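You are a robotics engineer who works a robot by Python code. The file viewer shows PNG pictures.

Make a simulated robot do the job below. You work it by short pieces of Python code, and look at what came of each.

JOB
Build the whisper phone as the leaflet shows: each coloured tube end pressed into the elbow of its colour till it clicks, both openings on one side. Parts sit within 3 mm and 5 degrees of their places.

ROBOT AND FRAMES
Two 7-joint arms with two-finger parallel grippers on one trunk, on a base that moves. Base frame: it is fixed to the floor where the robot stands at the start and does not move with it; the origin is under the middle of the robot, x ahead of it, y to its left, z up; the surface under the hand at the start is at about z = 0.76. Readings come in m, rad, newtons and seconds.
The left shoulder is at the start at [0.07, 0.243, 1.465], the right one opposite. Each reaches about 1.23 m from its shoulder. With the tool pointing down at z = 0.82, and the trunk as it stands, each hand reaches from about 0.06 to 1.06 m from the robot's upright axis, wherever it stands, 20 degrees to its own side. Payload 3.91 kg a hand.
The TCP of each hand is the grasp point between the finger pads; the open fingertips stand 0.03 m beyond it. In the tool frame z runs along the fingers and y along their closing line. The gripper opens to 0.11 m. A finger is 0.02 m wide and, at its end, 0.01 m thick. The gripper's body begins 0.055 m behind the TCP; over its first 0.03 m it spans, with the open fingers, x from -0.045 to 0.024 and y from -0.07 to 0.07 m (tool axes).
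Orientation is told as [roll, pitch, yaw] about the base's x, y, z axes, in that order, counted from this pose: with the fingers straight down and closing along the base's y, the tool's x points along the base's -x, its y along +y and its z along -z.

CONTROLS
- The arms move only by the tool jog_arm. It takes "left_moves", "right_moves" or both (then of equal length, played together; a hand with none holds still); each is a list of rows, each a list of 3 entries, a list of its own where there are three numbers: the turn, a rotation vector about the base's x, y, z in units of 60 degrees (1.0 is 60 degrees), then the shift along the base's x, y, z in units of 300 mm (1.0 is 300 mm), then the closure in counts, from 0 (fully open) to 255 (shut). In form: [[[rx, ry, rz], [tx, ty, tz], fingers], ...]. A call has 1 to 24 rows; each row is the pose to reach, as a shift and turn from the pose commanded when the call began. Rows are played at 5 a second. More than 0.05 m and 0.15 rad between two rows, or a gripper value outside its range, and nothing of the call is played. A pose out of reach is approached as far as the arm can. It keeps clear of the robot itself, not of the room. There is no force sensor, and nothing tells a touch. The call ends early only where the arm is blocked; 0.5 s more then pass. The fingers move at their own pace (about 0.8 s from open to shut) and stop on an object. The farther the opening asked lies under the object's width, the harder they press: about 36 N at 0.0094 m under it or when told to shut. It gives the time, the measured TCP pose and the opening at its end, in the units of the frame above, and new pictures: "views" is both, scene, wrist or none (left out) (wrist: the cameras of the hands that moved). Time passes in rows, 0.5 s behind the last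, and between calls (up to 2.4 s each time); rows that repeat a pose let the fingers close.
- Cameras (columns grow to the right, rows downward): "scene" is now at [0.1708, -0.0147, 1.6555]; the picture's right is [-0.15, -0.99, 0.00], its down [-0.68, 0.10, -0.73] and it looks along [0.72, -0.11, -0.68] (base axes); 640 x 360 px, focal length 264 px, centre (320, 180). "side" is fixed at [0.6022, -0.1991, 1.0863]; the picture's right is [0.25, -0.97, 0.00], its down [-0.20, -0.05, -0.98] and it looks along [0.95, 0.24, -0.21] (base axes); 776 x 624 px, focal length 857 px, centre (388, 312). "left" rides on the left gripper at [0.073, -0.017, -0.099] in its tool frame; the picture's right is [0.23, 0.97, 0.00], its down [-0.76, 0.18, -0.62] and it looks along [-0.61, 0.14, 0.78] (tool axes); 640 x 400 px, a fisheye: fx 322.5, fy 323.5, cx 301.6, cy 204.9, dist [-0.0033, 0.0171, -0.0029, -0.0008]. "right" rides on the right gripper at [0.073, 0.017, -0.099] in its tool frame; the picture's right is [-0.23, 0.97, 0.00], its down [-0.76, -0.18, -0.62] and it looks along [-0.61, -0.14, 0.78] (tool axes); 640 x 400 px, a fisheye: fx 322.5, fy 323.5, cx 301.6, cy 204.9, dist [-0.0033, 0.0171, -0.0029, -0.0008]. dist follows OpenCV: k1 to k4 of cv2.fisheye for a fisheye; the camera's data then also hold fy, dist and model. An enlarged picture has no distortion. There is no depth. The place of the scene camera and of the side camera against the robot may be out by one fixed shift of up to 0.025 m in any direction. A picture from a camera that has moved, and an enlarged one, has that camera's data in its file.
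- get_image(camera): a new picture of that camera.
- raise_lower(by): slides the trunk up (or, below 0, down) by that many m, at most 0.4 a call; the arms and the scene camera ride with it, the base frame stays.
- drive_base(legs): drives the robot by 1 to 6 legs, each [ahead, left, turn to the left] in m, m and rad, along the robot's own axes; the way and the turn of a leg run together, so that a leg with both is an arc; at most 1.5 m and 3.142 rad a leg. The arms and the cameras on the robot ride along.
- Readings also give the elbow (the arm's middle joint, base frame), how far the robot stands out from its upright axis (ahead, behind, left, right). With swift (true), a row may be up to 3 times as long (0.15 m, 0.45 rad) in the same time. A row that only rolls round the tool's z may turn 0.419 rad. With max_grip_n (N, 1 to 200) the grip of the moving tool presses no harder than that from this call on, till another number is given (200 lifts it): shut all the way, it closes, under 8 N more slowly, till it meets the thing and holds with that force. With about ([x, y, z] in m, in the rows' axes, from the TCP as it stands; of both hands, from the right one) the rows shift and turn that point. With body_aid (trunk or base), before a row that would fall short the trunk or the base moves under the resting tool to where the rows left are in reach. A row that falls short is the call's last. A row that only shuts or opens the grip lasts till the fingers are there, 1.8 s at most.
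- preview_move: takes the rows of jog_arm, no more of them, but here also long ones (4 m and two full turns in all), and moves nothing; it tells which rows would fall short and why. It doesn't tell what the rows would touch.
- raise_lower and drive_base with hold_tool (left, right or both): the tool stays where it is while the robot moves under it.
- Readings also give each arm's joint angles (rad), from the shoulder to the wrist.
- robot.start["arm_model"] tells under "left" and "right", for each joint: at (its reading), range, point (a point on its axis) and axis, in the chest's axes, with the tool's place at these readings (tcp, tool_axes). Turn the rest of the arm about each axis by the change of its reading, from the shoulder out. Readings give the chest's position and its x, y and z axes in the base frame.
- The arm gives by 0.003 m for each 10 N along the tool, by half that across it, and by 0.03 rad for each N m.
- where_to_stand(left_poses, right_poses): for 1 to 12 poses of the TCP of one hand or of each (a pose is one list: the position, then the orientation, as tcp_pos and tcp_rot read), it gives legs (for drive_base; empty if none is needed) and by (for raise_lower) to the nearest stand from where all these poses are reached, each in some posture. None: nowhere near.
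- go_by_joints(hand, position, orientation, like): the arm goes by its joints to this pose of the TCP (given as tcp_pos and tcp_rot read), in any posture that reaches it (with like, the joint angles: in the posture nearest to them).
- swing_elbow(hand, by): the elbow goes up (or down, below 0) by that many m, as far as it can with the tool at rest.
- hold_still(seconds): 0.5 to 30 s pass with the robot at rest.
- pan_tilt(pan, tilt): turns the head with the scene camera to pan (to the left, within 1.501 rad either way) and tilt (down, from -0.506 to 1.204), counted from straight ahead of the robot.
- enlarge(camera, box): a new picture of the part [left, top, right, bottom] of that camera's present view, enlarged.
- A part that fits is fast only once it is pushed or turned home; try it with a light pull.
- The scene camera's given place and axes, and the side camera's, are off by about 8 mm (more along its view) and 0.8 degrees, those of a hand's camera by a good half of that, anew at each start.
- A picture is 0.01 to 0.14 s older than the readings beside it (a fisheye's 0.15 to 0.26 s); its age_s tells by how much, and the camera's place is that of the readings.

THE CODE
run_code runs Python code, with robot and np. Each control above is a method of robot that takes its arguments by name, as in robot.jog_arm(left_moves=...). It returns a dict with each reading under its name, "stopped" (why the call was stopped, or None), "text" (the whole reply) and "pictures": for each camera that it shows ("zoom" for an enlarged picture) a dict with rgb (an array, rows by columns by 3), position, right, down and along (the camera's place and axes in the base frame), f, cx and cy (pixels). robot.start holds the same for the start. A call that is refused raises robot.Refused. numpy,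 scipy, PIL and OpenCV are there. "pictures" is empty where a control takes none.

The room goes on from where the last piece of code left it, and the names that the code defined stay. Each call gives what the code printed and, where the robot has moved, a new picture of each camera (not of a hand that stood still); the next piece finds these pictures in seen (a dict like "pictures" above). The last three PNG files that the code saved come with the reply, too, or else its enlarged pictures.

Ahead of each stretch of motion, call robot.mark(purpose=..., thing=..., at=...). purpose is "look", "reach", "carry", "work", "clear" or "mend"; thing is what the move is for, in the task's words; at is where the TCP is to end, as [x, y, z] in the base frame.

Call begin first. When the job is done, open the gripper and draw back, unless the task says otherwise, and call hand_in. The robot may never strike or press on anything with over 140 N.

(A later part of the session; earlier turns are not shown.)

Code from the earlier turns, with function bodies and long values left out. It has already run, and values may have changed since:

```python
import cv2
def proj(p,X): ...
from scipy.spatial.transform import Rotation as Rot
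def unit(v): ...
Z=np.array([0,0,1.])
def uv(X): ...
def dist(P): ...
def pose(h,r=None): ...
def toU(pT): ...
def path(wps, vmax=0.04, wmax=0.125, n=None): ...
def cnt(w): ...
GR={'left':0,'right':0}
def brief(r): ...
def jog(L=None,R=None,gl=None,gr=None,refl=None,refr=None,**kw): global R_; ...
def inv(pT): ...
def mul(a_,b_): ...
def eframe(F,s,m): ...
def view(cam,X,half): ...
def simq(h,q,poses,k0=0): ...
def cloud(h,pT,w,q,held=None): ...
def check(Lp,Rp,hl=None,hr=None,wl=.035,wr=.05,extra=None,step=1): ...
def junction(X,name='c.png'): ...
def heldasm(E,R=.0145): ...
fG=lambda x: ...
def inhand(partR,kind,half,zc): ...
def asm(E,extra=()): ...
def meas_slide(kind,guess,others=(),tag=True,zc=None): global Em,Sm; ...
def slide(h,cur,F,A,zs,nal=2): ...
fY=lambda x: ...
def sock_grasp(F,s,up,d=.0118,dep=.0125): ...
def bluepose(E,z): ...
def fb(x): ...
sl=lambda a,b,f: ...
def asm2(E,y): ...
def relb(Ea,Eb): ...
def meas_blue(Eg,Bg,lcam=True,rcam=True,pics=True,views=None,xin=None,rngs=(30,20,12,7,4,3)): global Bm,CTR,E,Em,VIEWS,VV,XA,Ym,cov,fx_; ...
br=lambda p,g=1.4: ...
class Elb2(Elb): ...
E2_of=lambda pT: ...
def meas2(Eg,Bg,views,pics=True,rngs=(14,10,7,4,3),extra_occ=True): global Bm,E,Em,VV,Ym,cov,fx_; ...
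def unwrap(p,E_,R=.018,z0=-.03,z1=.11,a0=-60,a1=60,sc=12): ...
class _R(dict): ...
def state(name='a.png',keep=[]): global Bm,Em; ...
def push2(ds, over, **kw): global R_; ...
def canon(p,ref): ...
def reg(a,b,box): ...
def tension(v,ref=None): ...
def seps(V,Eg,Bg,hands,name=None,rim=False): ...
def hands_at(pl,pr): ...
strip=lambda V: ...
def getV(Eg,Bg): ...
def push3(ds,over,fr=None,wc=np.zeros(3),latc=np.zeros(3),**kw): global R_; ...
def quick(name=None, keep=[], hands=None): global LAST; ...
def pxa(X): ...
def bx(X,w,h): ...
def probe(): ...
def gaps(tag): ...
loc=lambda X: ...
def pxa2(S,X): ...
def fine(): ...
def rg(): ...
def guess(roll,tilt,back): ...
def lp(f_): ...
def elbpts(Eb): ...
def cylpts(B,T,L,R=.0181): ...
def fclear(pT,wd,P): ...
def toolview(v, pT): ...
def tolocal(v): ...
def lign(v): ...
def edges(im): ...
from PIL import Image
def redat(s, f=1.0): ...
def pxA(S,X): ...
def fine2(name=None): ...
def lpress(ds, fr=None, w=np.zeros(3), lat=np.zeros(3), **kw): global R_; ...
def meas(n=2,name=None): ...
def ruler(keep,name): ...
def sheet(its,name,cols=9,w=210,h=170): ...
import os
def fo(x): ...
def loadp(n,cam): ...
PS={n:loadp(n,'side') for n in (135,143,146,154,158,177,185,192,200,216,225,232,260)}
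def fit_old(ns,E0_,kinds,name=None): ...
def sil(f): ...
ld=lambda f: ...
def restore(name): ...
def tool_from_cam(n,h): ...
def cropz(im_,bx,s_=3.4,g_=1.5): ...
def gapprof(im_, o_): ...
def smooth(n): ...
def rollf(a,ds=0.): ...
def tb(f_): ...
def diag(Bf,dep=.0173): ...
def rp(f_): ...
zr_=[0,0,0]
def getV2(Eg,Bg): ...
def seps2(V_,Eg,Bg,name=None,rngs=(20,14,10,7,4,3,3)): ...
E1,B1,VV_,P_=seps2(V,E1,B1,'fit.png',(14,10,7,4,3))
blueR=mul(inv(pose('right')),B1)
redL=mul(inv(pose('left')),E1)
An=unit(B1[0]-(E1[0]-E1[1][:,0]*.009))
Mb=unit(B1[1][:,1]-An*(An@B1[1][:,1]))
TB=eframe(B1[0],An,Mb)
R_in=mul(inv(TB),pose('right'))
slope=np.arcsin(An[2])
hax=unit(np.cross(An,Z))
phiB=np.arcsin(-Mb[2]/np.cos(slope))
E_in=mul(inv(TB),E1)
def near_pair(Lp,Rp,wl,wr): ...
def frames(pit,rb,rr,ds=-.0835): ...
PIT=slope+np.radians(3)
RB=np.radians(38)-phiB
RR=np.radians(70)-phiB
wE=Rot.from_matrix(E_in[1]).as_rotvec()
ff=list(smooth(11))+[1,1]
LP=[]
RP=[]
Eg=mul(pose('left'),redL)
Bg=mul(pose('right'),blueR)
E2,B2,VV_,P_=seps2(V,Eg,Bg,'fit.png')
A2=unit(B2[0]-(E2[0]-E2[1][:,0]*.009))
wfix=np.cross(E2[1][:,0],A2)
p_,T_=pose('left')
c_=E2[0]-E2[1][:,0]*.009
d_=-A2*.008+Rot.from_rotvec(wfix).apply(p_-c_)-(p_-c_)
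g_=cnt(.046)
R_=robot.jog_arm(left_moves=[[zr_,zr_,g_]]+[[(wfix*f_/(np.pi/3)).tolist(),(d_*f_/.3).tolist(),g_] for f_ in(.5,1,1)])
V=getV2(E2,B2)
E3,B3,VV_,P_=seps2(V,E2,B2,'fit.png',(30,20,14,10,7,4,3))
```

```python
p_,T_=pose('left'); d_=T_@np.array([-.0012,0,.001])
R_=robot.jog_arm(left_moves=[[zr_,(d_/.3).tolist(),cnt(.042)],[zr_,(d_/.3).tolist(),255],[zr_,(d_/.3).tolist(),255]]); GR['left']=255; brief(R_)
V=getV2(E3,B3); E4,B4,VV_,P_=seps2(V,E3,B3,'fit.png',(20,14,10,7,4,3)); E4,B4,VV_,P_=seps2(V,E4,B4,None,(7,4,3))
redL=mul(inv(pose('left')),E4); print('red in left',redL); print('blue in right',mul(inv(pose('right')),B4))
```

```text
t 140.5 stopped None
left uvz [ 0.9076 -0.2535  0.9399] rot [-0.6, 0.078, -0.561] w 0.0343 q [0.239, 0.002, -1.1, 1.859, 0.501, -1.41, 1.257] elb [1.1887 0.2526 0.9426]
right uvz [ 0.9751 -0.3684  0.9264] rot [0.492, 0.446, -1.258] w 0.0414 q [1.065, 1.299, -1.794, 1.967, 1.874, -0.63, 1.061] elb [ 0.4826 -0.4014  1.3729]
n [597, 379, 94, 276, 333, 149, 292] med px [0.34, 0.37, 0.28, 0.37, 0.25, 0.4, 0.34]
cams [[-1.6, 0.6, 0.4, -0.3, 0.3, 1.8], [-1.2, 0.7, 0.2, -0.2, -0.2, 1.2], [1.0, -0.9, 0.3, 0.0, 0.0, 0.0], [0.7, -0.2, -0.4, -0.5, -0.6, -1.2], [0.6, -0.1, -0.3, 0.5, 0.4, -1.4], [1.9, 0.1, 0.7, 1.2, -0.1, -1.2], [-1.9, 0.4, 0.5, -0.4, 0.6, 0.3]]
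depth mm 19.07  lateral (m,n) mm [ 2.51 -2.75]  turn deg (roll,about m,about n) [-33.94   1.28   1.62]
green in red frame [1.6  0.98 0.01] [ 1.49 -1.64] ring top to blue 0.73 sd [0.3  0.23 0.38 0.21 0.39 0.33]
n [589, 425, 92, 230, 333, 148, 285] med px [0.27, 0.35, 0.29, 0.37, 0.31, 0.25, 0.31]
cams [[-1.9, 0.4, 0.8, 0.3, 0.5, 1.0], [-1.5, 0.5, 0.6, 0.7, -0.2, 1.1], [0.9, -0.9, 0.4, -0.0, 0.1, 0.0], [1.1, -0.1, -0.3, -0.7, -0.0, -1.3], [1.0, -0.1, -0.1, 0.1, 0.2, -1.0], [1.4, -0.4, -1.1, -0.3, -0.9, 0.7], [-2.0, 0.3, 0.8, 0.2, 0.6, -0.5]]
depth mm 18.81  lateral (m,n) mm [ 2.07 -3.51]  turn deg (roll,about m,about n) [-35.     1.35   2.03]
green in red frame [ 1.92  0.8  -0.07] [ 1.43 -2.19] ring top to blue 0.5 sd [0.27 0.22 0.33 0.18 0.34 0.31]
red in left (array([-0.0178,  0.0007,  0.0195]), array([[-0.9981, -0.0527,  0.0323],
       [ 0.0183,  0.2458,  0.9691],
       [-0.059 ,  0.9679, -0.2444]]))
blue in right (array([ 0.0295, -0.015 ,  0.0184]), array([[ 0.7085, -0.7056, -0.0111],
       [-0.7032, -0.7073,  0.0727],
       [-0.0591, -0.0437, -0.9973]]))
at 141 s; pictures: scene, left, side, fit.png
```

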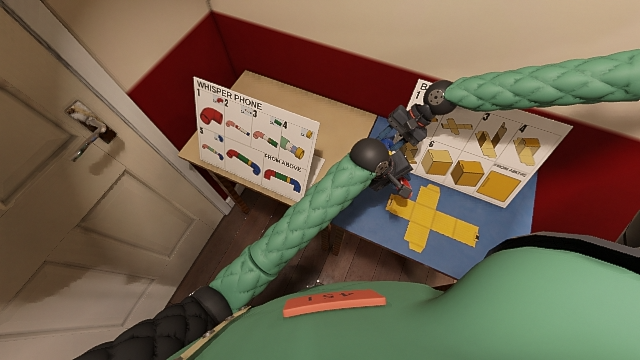

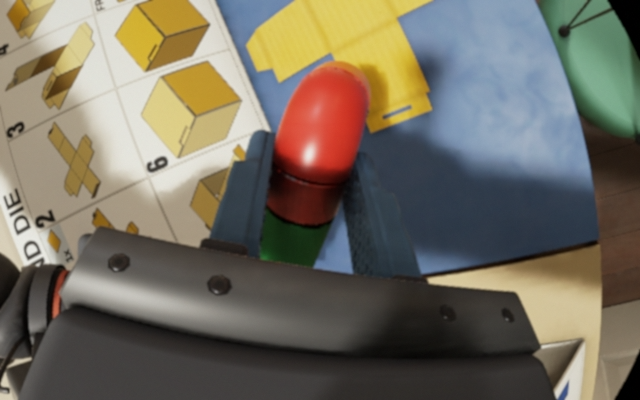

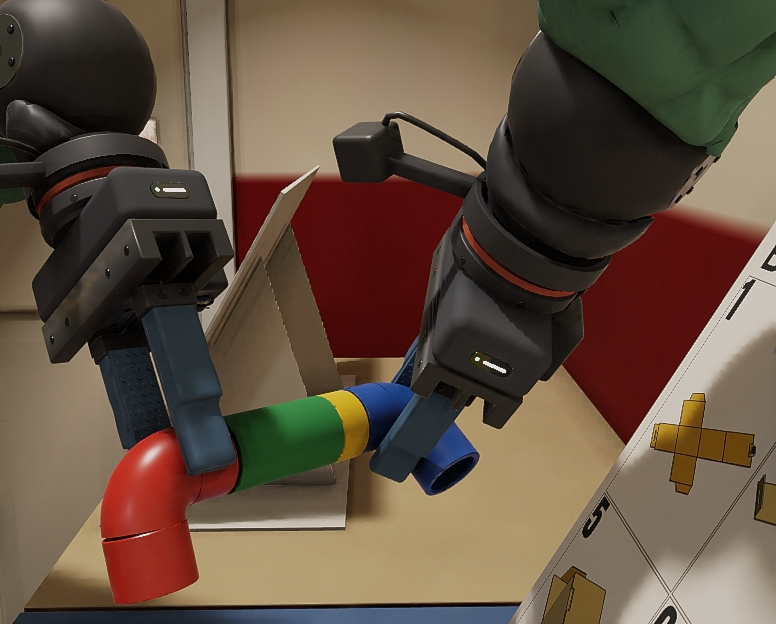

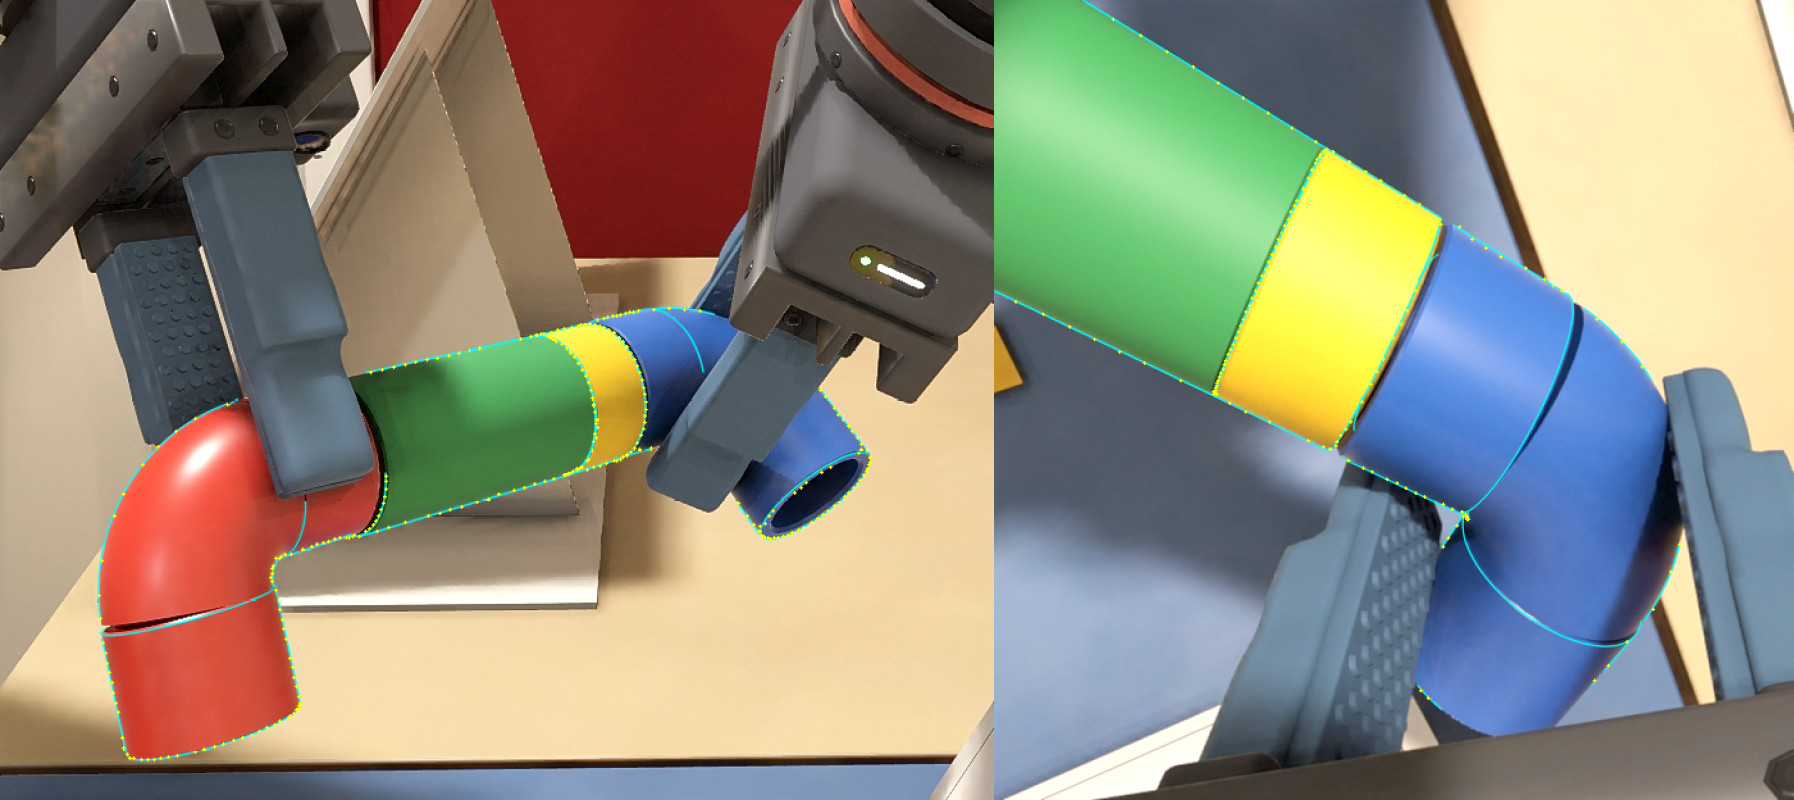

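```python
print('blue in right cam, drift since closing',reg(ld(sorted(f for f in os.listdir('pics') if f.endswith('_right.png'))[-16]),robot.get_image(camera='right')['pictures']['right']['rgb'],(225,75,340,150)))
An=unit(B4[0]-(E4[0]-E4[1][:,0]*.009)); Mb=unit(B4[1][:,1]-An*(An@B4[1][:,1])); TB=eframe(B4[0],An,Mb); E_in=mul(inv(TB),E4)
ra=np.arctan2(E_in[1][2,1],E_in[1][1,1]); E_r=mul(rollf(-ra),E_in); wE=Rot.from_matrix(E_r[1]).as_rotvec(); print(np.degrees(ra),E_r[0]*1e3,np.degrees(wE))
LP=[]
for f_ in list(smooth(8))+[1,1]:
    g_=min(1,f_*3.5); Ein=((1-g_)*E_r[0]+g_*np.array([-.0835,0,0]),Rot.from_rotvec(wE*(1-g_)).as_matrix())
    LP.append(mul(mul(mul(TB,rollf(ra*(1-f_))),Ein),inv(redL)))
check([toU(x) for x in LP],None,wl=.035,wr=.042,step=4)
robot.mark(purpose='mend',thing='red elbow turned so both openings are on one side',at=LP[-1][0].tolist())
jog(L=LP)
Eg=mul(pose('left'),redL); V=getV2(Eg,B4); E5,B5,VV_,P_=seps2(V,Eg,B4); E5,B5,VV_,P_=seps2(V,E5,B5,'fit.png',(7,4,3))
print('red in left',mul(inv(pose('left')),E5)); print('blue in right',mul(inv(pose('right')),B5))
```

```text
blue in right cam, drift since closing (np.float64(0.94), np.float64(-2.18), 0.83)
35.03324708854537 [-82.3485  -0.2041   0.3461] [-0.025  -2.2036 -1.3006]
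0 [ 0.908 -0.253  0.939] [ 0.975 -0.368  0.926] LR 36 Lroom 137 Rroom 60 sw 15 111 mg 0.40 0.57 q6L -1.36 
4 [ 0.912 -0.249  0.934] [ 0.975 -0.368  0.926] LR 61 Lroom 121 Rroom 60 sw 13 111 mg 0.48 0.57 q6L -1.00 
8 [ 0.913 -0.247  0.93 ] [ 0.975 -0.368  0.926] LR 79 Lroom 108 Rroom 60 sw 13 111 mg 0.51 0.57 q6L -0.80 
9 [ 0.913 -0.247  0.93 ] [ 0.975 -0.368  0.926] LR 79 Lroom 108 Rroom 60 sw 13 111 mg 0.51 0.57 q6L -0.80 
left err mm [-0.4376 -1.8129 -0.2555] deg [0.2  0.09 0.12]
t 143.2 stopped None
left uvz [ 0.9124 -0.2489  0.9302] rot [-1.212, 0.055, -0.616] w 0.0343 q [0.113, 0.122, -1.014, 1.831, 0.953, -0.799, 0.791] elb [1.1963 0.3472 0.9307]
right uvz [ 0.9749 -0.3681  0.9265] rot [0.488, 0.447, -1.26] w 0.0414 q [1.065, 1.299, -1.794, 1.965, 1.878, -0.632, 1.059] elb [ 0.4826 -0.4008  1.371 ]
n [594, 402, 422, 273, 383, 147, 395] med px [0.31, 0.36, 0.2, 0.34, 0.21, 0.35, 0.28]
cams [[-1.3, 0.1, 0.1, 1.1, -0.4, 0.7], [-0.8, 0.2, -0.0, -1.0, 0.3, 0.4], [0.3, -1.2, 1.3, 0.7, 0.7, 1.3], [0.8, -0.8, -0.3, 0.1, -0.0, -0.9], [0.9, -0.7, -0.5, -0.7, -2.1, -0.4], [1.8, 1.0, 0.3, -0.0, 0.8, 0.6], [-1.5, -0.0, 0.2, -0.0, 0.8, -0.7]]
depth mm 18.43  lateral (m,n) mm [-0.12 -0.59]  turn deg (roll,about m,about n) [ 1.27  0.4  -0.56]
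green in red frame [2.16 0.27 0.56] [-0.18 -0.29] ring top to blue 0.71 sd [0.33 0.21 0.28 0.2  0.36 0.3 ]
n [617, 411, 405, 156, 383, 136, 426] med px [0.21, 0.28, 0.25, 0.34, 0.31, 0.33, 0.27]
cams [[-1.0, 0.2, 0.0, 0.6, 0.0, 0.4], [-1.1, 0.1, 0.1, 0.7, 0.0, 1.1], [0.4, -1.2, 1.4, 0.2, 1.2, 0.8], [0.1, -0.3, -0.1, -0.9, -0.8, -0.9], [0.9, -0.7, -0.4, -0.5, -1.1, -1.2], [1.8, 1.2, 0.3, -0.5, 1.2, 0.5], [-1.1, 0.1, 0.1, 0.8, -0.2, -0.4]]
depth mm 19.22  lateral (m,n) mm [-0.53  0.43]  turn deg (roll,about m,about n) [ 1.17 -0.11 -0.5 ]
green in red frame [1.98 0.23 0.68] [-0.43  0.33] ring top to blue -0.05 sd [0.28 0.21 0.25 0.18 0.34 0.31]
red in left (array([-0.0176,  0.0007,  0.0185]), array([[-0.9987, -0.0438,  0.0254],
       [ 0.0148,  0.2258,  0.9741],
       [-0.0484,  0.9732, -0.2248]]))
blue in right (array([ 0.0292, -0.0158,  0.0184]), array([[ 0.7081, -0.7061, -0.0071],
       [-0.7043, -0.707 ,  0.0642],
       [-0.0503, -0.0404, -0.9979]]))
at 143 s; pictures: scene, left, side, fit.png
```

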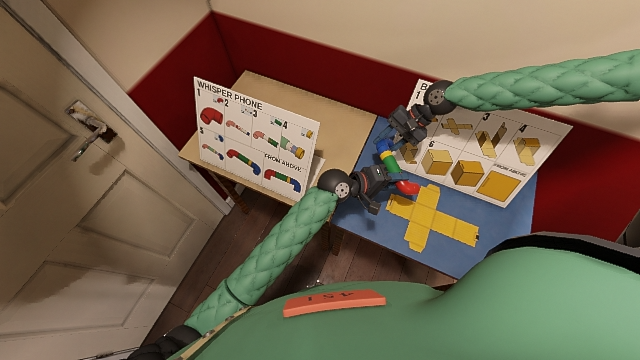

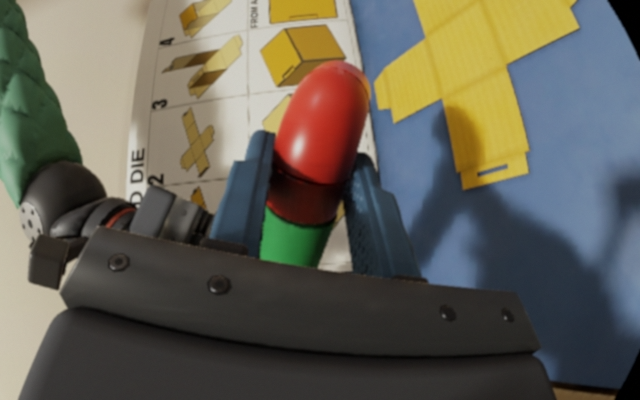

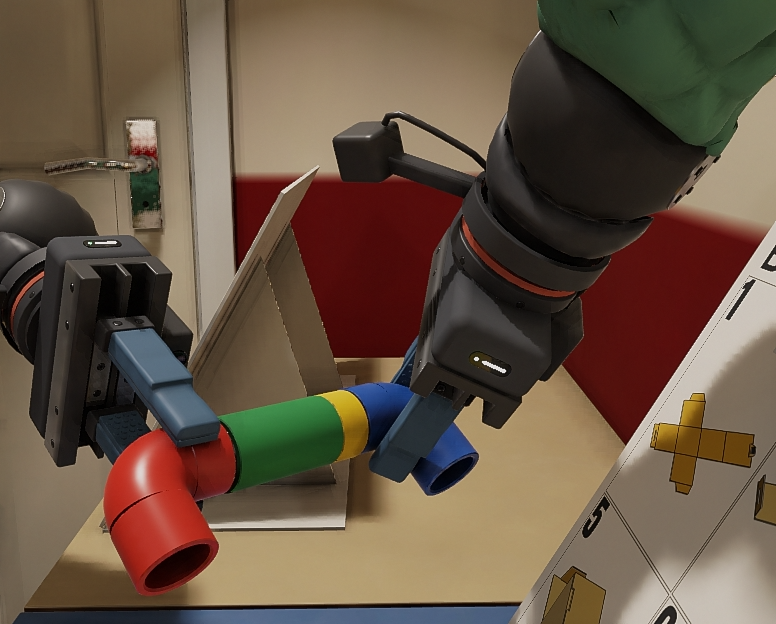

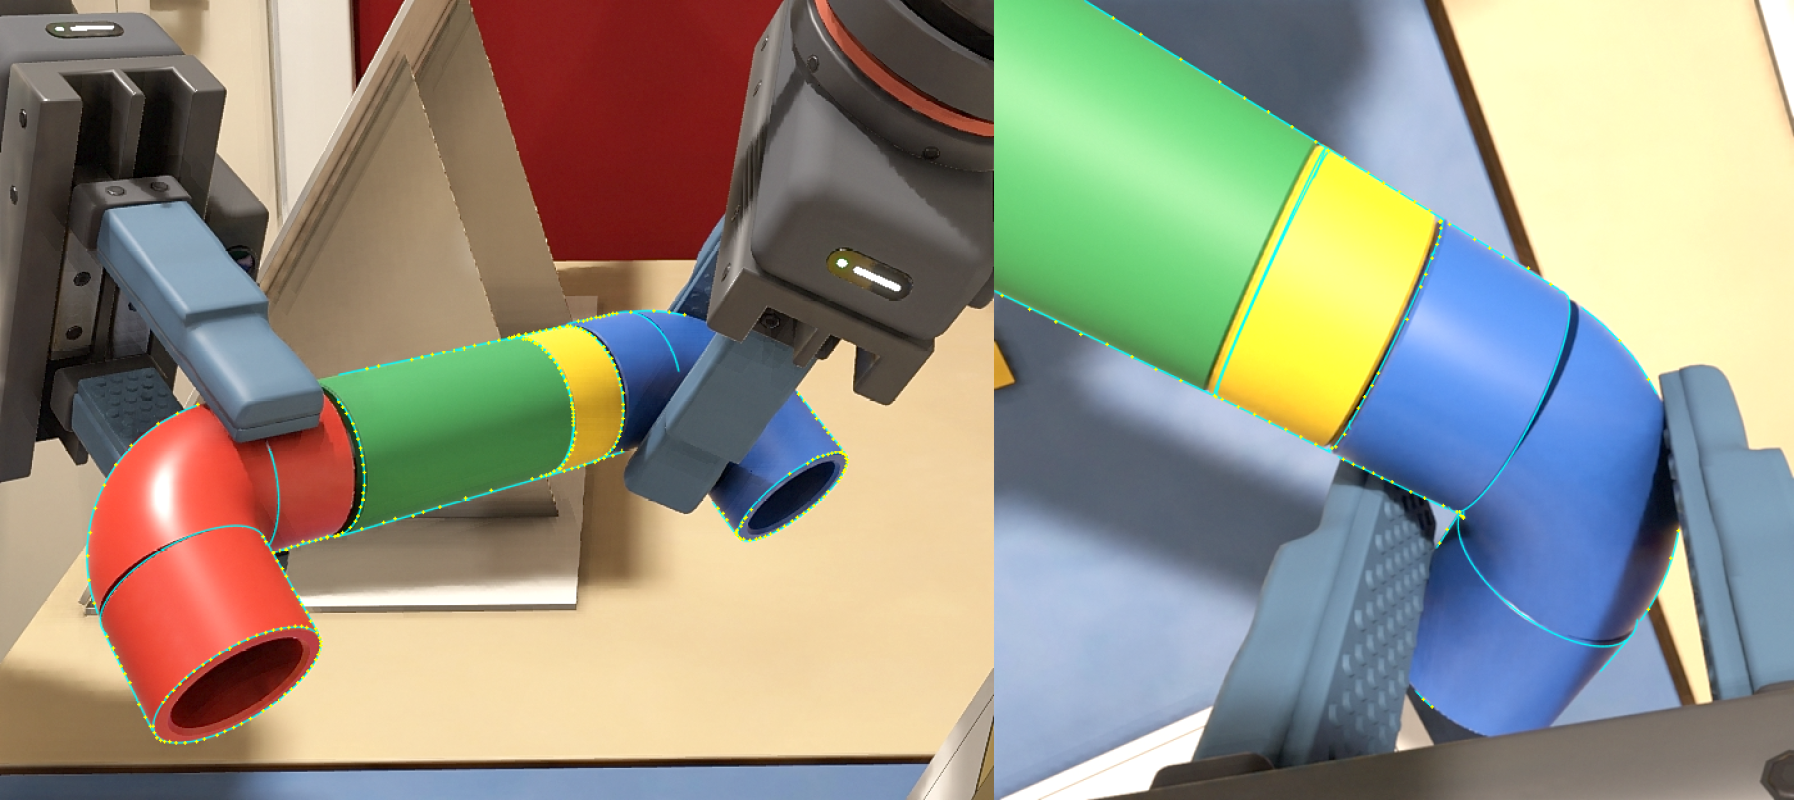

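```python
Ap=unit(B5[0]-E5[0]); Et=eframe(E5[0],Ap,unit(E5[1][:,1]-Ap*(Ap@E5[1][:,1]))); redL=mul(inv(pose('left')),E5); blueR=mul(inv(pose('right')),B5)
cR=E5[0]-Ap*.018+Et[1][:,1]*.008; cB2=B5[0]+Ap*.012+Et[1][:,1]*.014
ZR=view('side',cR,.045); ZB=view('side',cB2,.045)
def bx_(S,X,h): q=proj(S,np.array([X]))[0]; return (int(q[0]-h),int(q[1]-h),int(q[0]+h),int(q[1]+h))
vv_=unit(ZR['position']-E5[0]); vv_=unit(vv_-Ap*(Ap@vv_)); Mq=Et[1][:,1]
FE={'red':(0,E5[0]-Ap*.020+Mq*.020+vv_*.004,60),'lfinger':(0,pose('left')[0]+pose('left')[1]@np.array([0,-.024,.024]),70),'blue':(1,B5[0]+Ap*.042+Mq*.046,75),'rfinger':(1,pose('right')[0]+pose('right')[1]@np.array([0,-.028,.024]),60)}
imr=np.hstack([br(ZR,1.2),br(ZB,1.2)])
for k,(i_,X_,h_) in FE.items():
    b_=bx_((ZR,ZB)[i_],X_,h_); cv2.rectangle(imr,(b_[0]+776*i_,b_[1]),(b_[2]+776*i_,b_[3]),(0,255,255))
def fine3(name=None):
    I=[canon(view('side',cR,.045),ZR),canon(view('side',cB2,.045),ZB)]; o_={}
    for k,(i_,X_,h_) in FE.items():
        S_=(ZR,ZB)[i_]; d=np.array(reg(S_['rgb'],I[i_],bx_(S_,X_,h_))); u_=pxA(S_,X_); o_[k]=(round(float(d[:2]@u_/(u_@u_)),2),round(float(d[:2]@np.array([-u_[1],u_[0]])/(u_@u_)),2),float(d[2]))
    print(o_); im_=np.hstack([br({'rgb':x},1.2) for x in I])
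    if name: Image.fromarray(im_).save(name)
    return o_,im_
Image.fromarray(imr).save('a.png'); fine3()
robot.mark(purpose='work',thing='press the red tube end into the red elbow till it clicks',at=(pose('left')[0]+Ap*.007).tolist())
lpress([.8,2,3.2,4.4,5.4,6.3,7,7,7],[.6,1,1,1,1,1,1,1,1],w=Et[1]@np.radians([1.1,0,0]))
o5,im5=fine3('f.png'); print('closed by',o5['red'][0]-o5['blue'][0],o5['lfinger'][0]-o5['rfinger'][0])
```

```text
{'red': (-0.01, -0.01, 1.0), 'lfinger': (-0.01, -0.01, 1.0), 'blue': (-0.02, -0.03, 1.0), 'rfinger': (-0.01, -0.01, 1.0)}
tcp moved [ 2.7587 -1.2114 -1.1714] t 145.1 None 0.0343
{'red': (3.73, 0.44, 0.96), 'lfinger': (4.04, 0.76, 1.0), 'blue': (2.32, -0.33, 1.0), 'rfinger': (1.92, -0.18, 0.99)}
closed by 1.4100000000000001 2.12
at 145 s; pictures: scene, left, side, a.png, f.png
```

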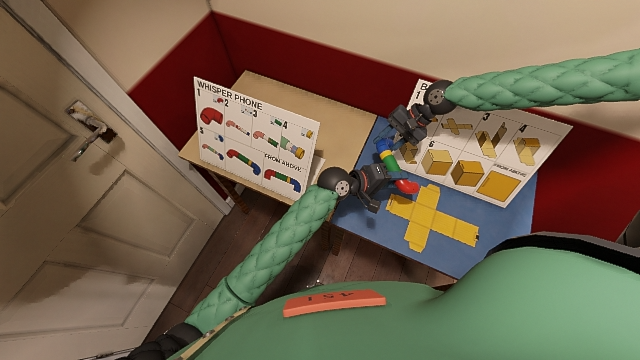

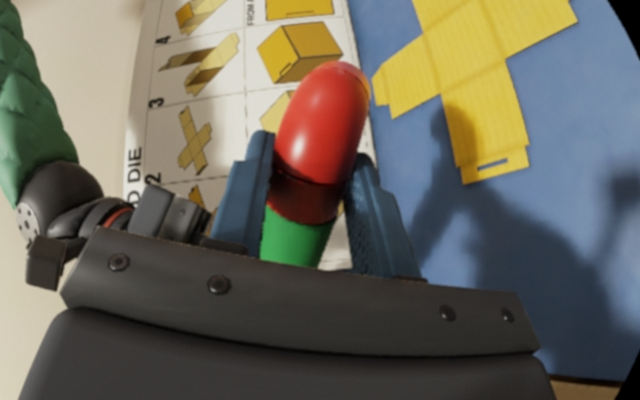

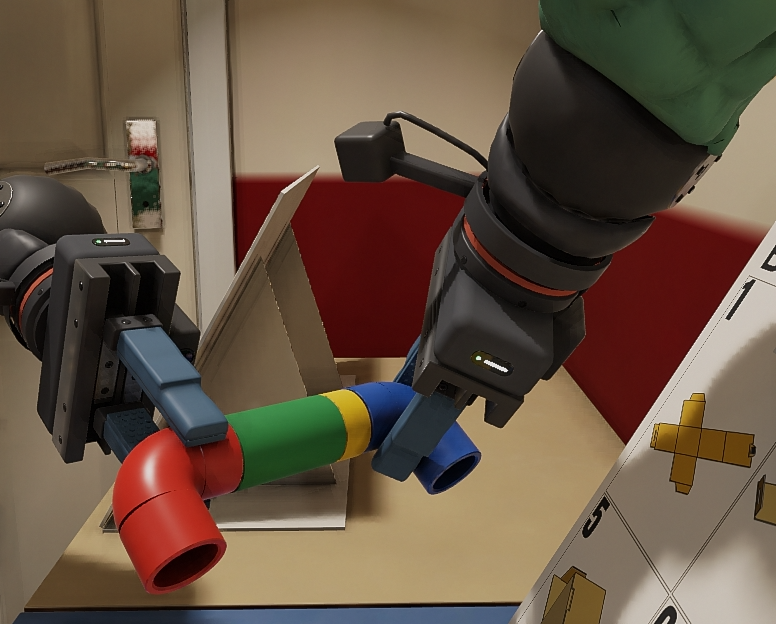

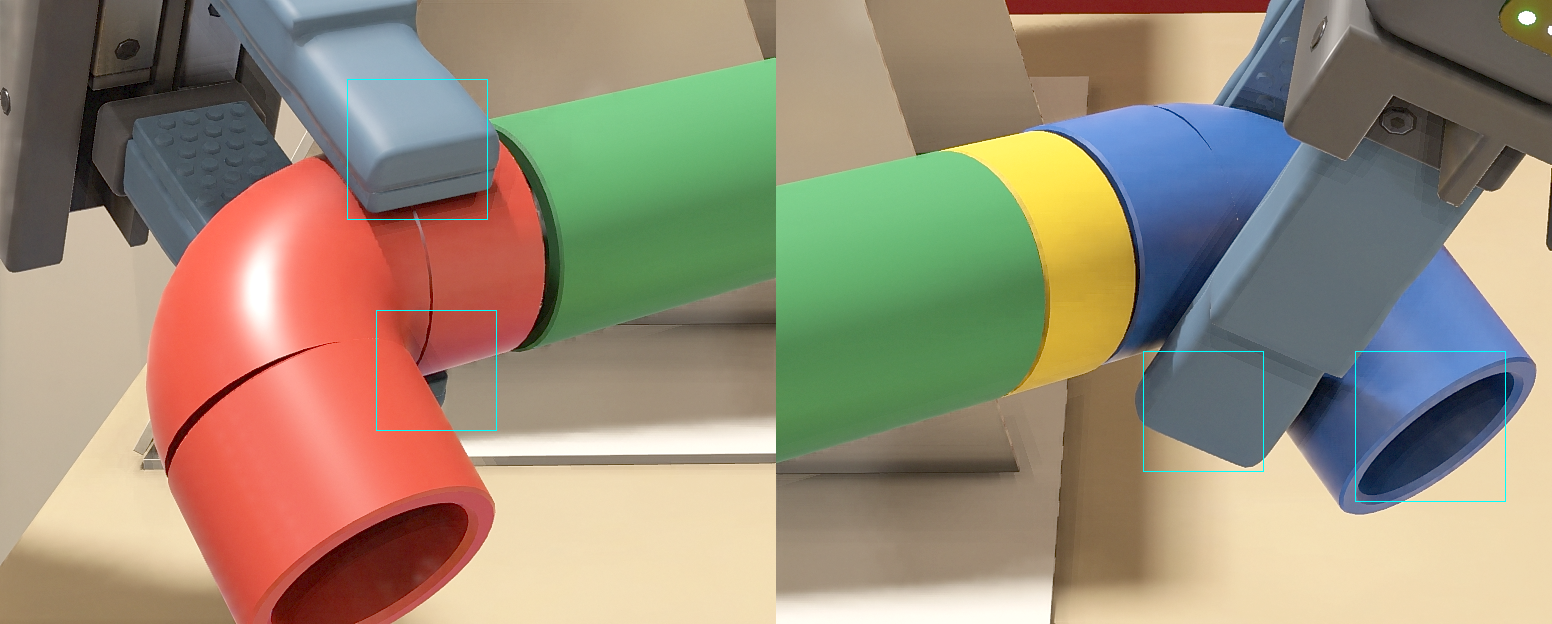

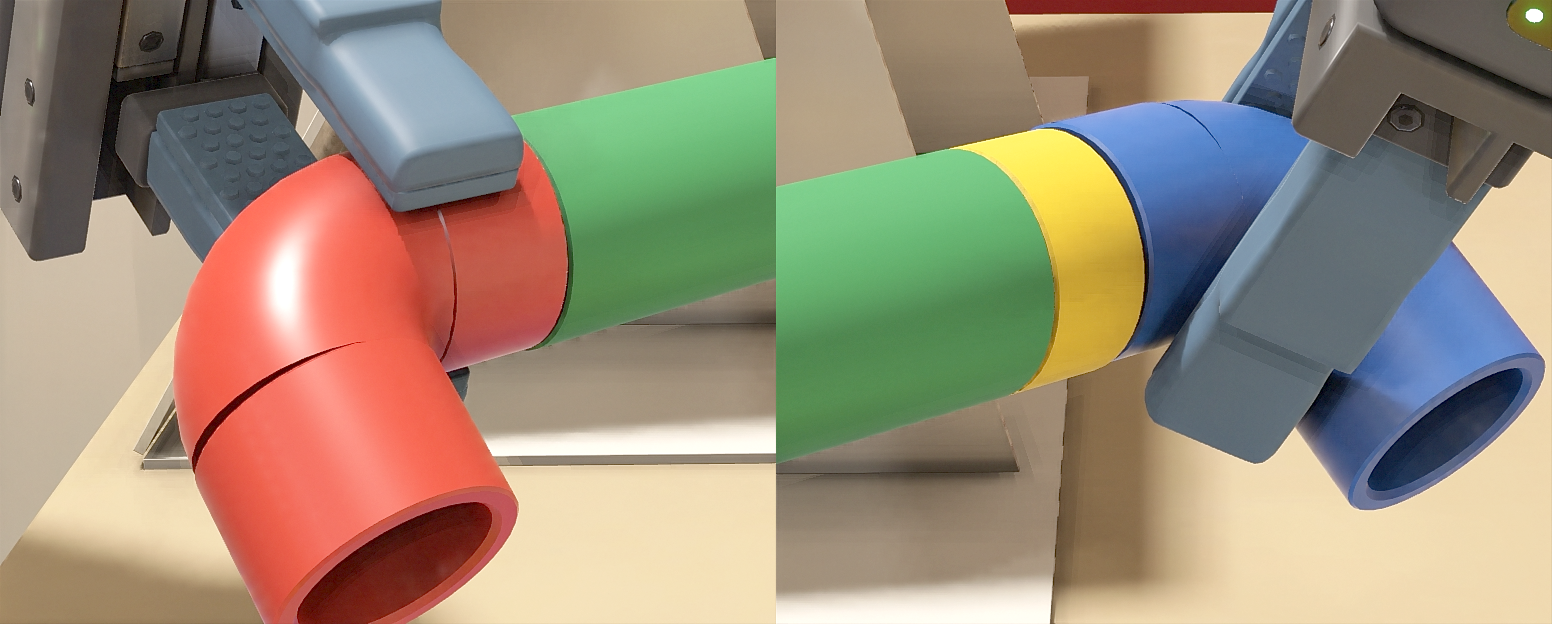

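```python
Ex=E5[0]+Ap*.004; Bx=B5[0]+Ap*.002
a_=br(view('side',Ex,.024),1.3); b_=br(view('side',Bx,.024),1.5); c_=br(view('right',Bx,.024),1.1); d_=br(view('right',Ex,.026),1.3)
Image.fromarray(np.hstack([a_,b_])).save('a.png'); Image.fromarray(np.hstack([d_,c_])).save('b.png')
Eg=(Ex,E5[1]); Bg=(Bx,B5[1]); V=getV2(Eg,Bg); E6,B6,VV_,P_=seps2(V,Eg,Bg,None,(10,7,4,3,3))
ruler([unwrap(VV_[0],E6),unwrap(VV_[2],E6),unwrap(VV_[4],E6,a0=-50,a1=50)],'u.png')
```

```text
n [610, 398, 401, 255, 365, 116, 416] med px [0.28, 0.3, 0.19, 0.34, 0.41, 0.34, 0.26]
cams [[-1.2, 0.2, 0.2, 0.5, -0.1, -0.1], [-0.7, 0.4, 0.1, -0.6, 0.8, 0.6], [0.4, -1.7, 0.8, 0.6, 1.0, 1.8], [0.4, 0.3, 0.8, 0.2, 0.0, -1.0], [0.4, 0.5, 0.1, -0.7, -0.7, -0.5], [2.3, 0.3, -1.2, -0.7, -0.0, -0.0], [-1.3, 0.1, 0.2, 0.9, -0.3, -0.5]]
depth mm 21.06  lateral (m,n) mm [-0.95  0.9 ]  turn deg (roll,about m,about n) [ 1.2  -0.39 -0.85]
green in red frame [-0.48 -0.18  0.64] [-0.35  0.73] ring top to blue 0.67 sd [0.28 0.21 0.24 0.19 0.36 0.3 ]
at 145 s; pictures: a.png, b.png, u.png
```

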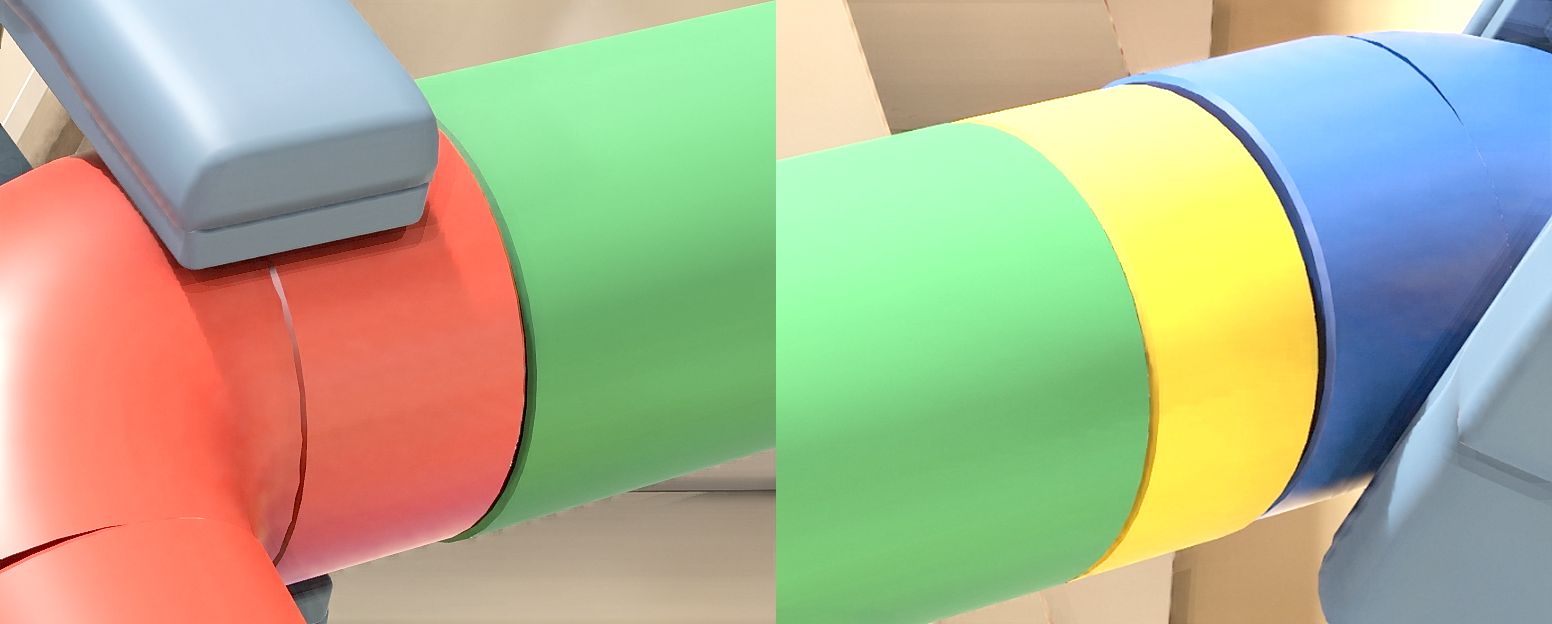

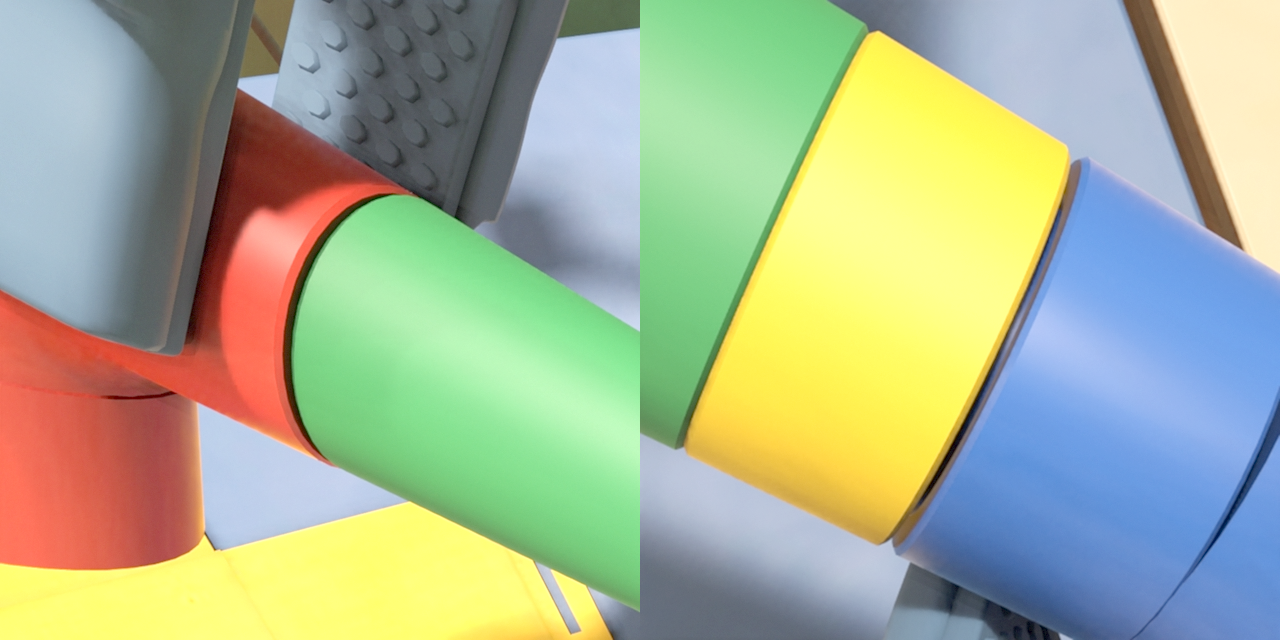

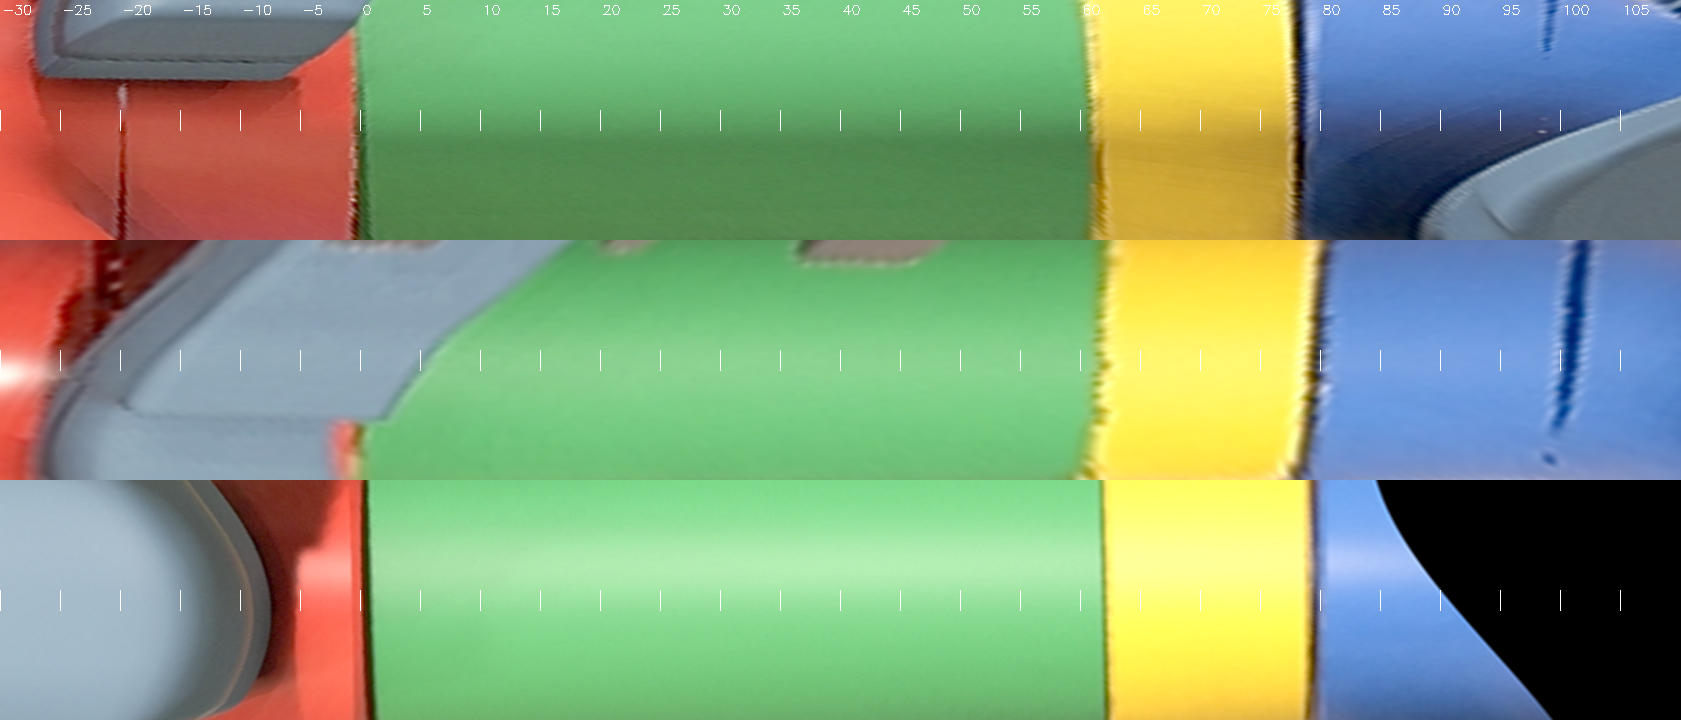

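```python
robot.mark(purpose='work',thing='light pull on the red elbow to check the click',at=(pose('left')[0]-Ap*.008).tolist())
lpress([-1.6,-3.2,-4.6,-5.6,-6.5,-7.3,-8,-8,-8],max_grip_n=4)
o6,im6=fine3('f.png'); print('red-blue',o5['red'][0]-o5['blue'][0],'->',o6['red'][0]-o6['blue'][0],' finger-red',o5['lfinger'][0]-o5['red'][0],'->',o6['lfinger'][0]-o6['red'][0])
```

```text
tcp moved [-3.9321  0.3662  1.5698] t 147.0 None 0.0347
{'red': (-2.38, 0.83, 0.95), 'lfinger': (-2.11, 1.05, 1.0), 'blue': (0.23, 0.11, 1.0), 'rfinger': (0.1, 0.12, 0.99)}
red-blue 1.4100000000000001 -> -2.61  finger-red 0.31000000000000005 -> 0.27
at 147 s; pictures: scene, left, side, f.png
```

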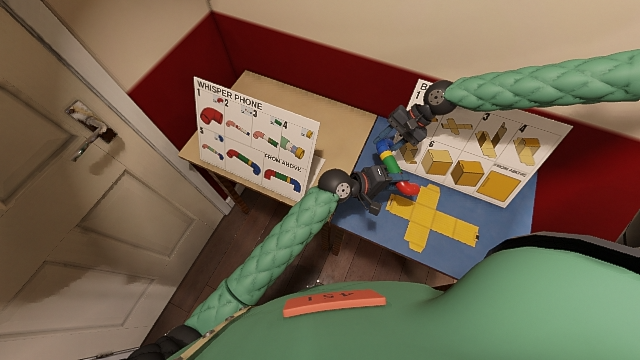

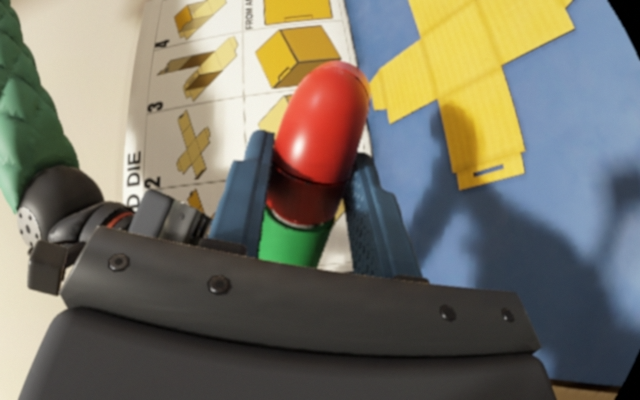

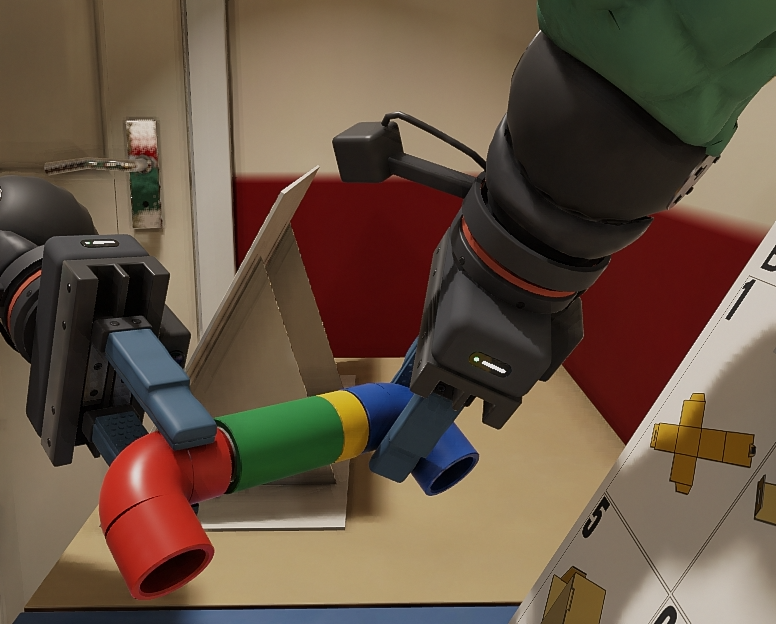

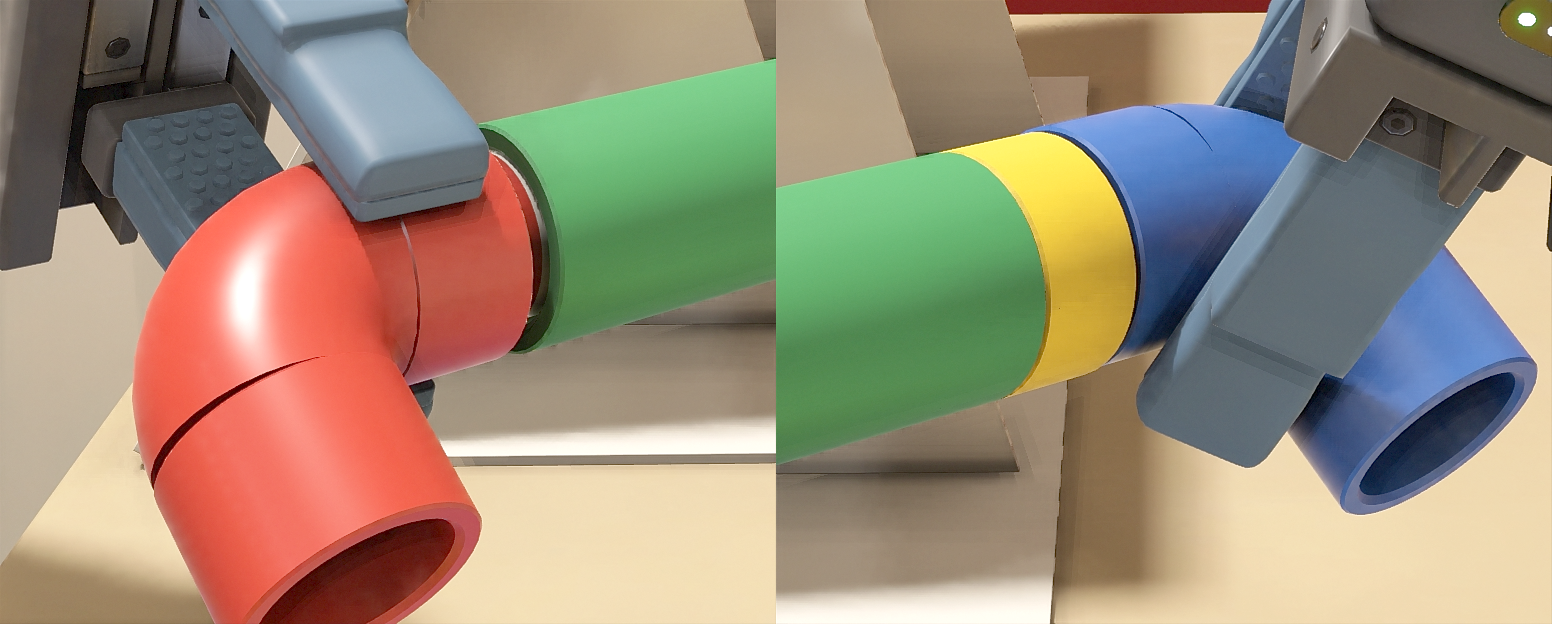

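```python
Eg=mul(pose('left'),redL); Bg=mul(pose('right'),blueR); V=getV2(Eg,Bg); E7,B7,VV7,P7=seps2(V,Eg,Bg,None,(14,10,7,4,3,3))
zs_=view('side',E7[0]+Ap*.002,.022); zr2=view('right',E7[0]+Ap*.002,.024); zl2=view('left',E7[0]+Ap*.002,.024); zc2=view('scene',E7[0]+Ap*.002,.025)
Image.fromarray(np.hstack([br(zs_,1.6),cv2.resize(br(zr2,1.5),(624,624))])).save('a.png')
Image.fromarray(np.hstack([br(zl2,1.6),cv2.resize(br(zc2,1.3),None,fx=640/360,fy=640/360)])).save('b.png')
Image.fromarray(np.hstack([br(PS[143],1.3),br(PS[154],1.3)])).save('c.png')
```

```text
n [616, 406, 425, 271, 377, 130, 383] med px [0.24, 0.31, 0.16, 0.27, 0.2, 0.43, 0.2]
cams [[-1.6, 0.1, 0.2, 0.3, 0.3, -0.3], [-1.5, 0.1, 0.2, -0.8, 0.2, 0.1], [-0.0, -1.8, 0.9, 0.5, 0.7, 1.3], [1.5, -0.1, -0.5, 0.0, -0.0, -0.7], [1.5, -0.1, -0.5, -0.4, -1.3, 0.0], [1.3, 2.6, 1.4, -0.2, 0.7, -0.9], [-1.6, 0.0, 0.2, 0.8, -0.1, -0.7]]
depth mm 16.54  lateral (m,n) mm [-0.34  0.45]  turn deg (roll,about m,about n) [ 1.11 -0.58 -0.58]
green in red frame [4.06 0.08 0.4 ] [-0.22  0.63] ring top to blue 0.68 sd [0.26 0.2  0.24 0.19 0.37 0.3 ]
at 147 s; pictures: a.png, b.png, c.png
```

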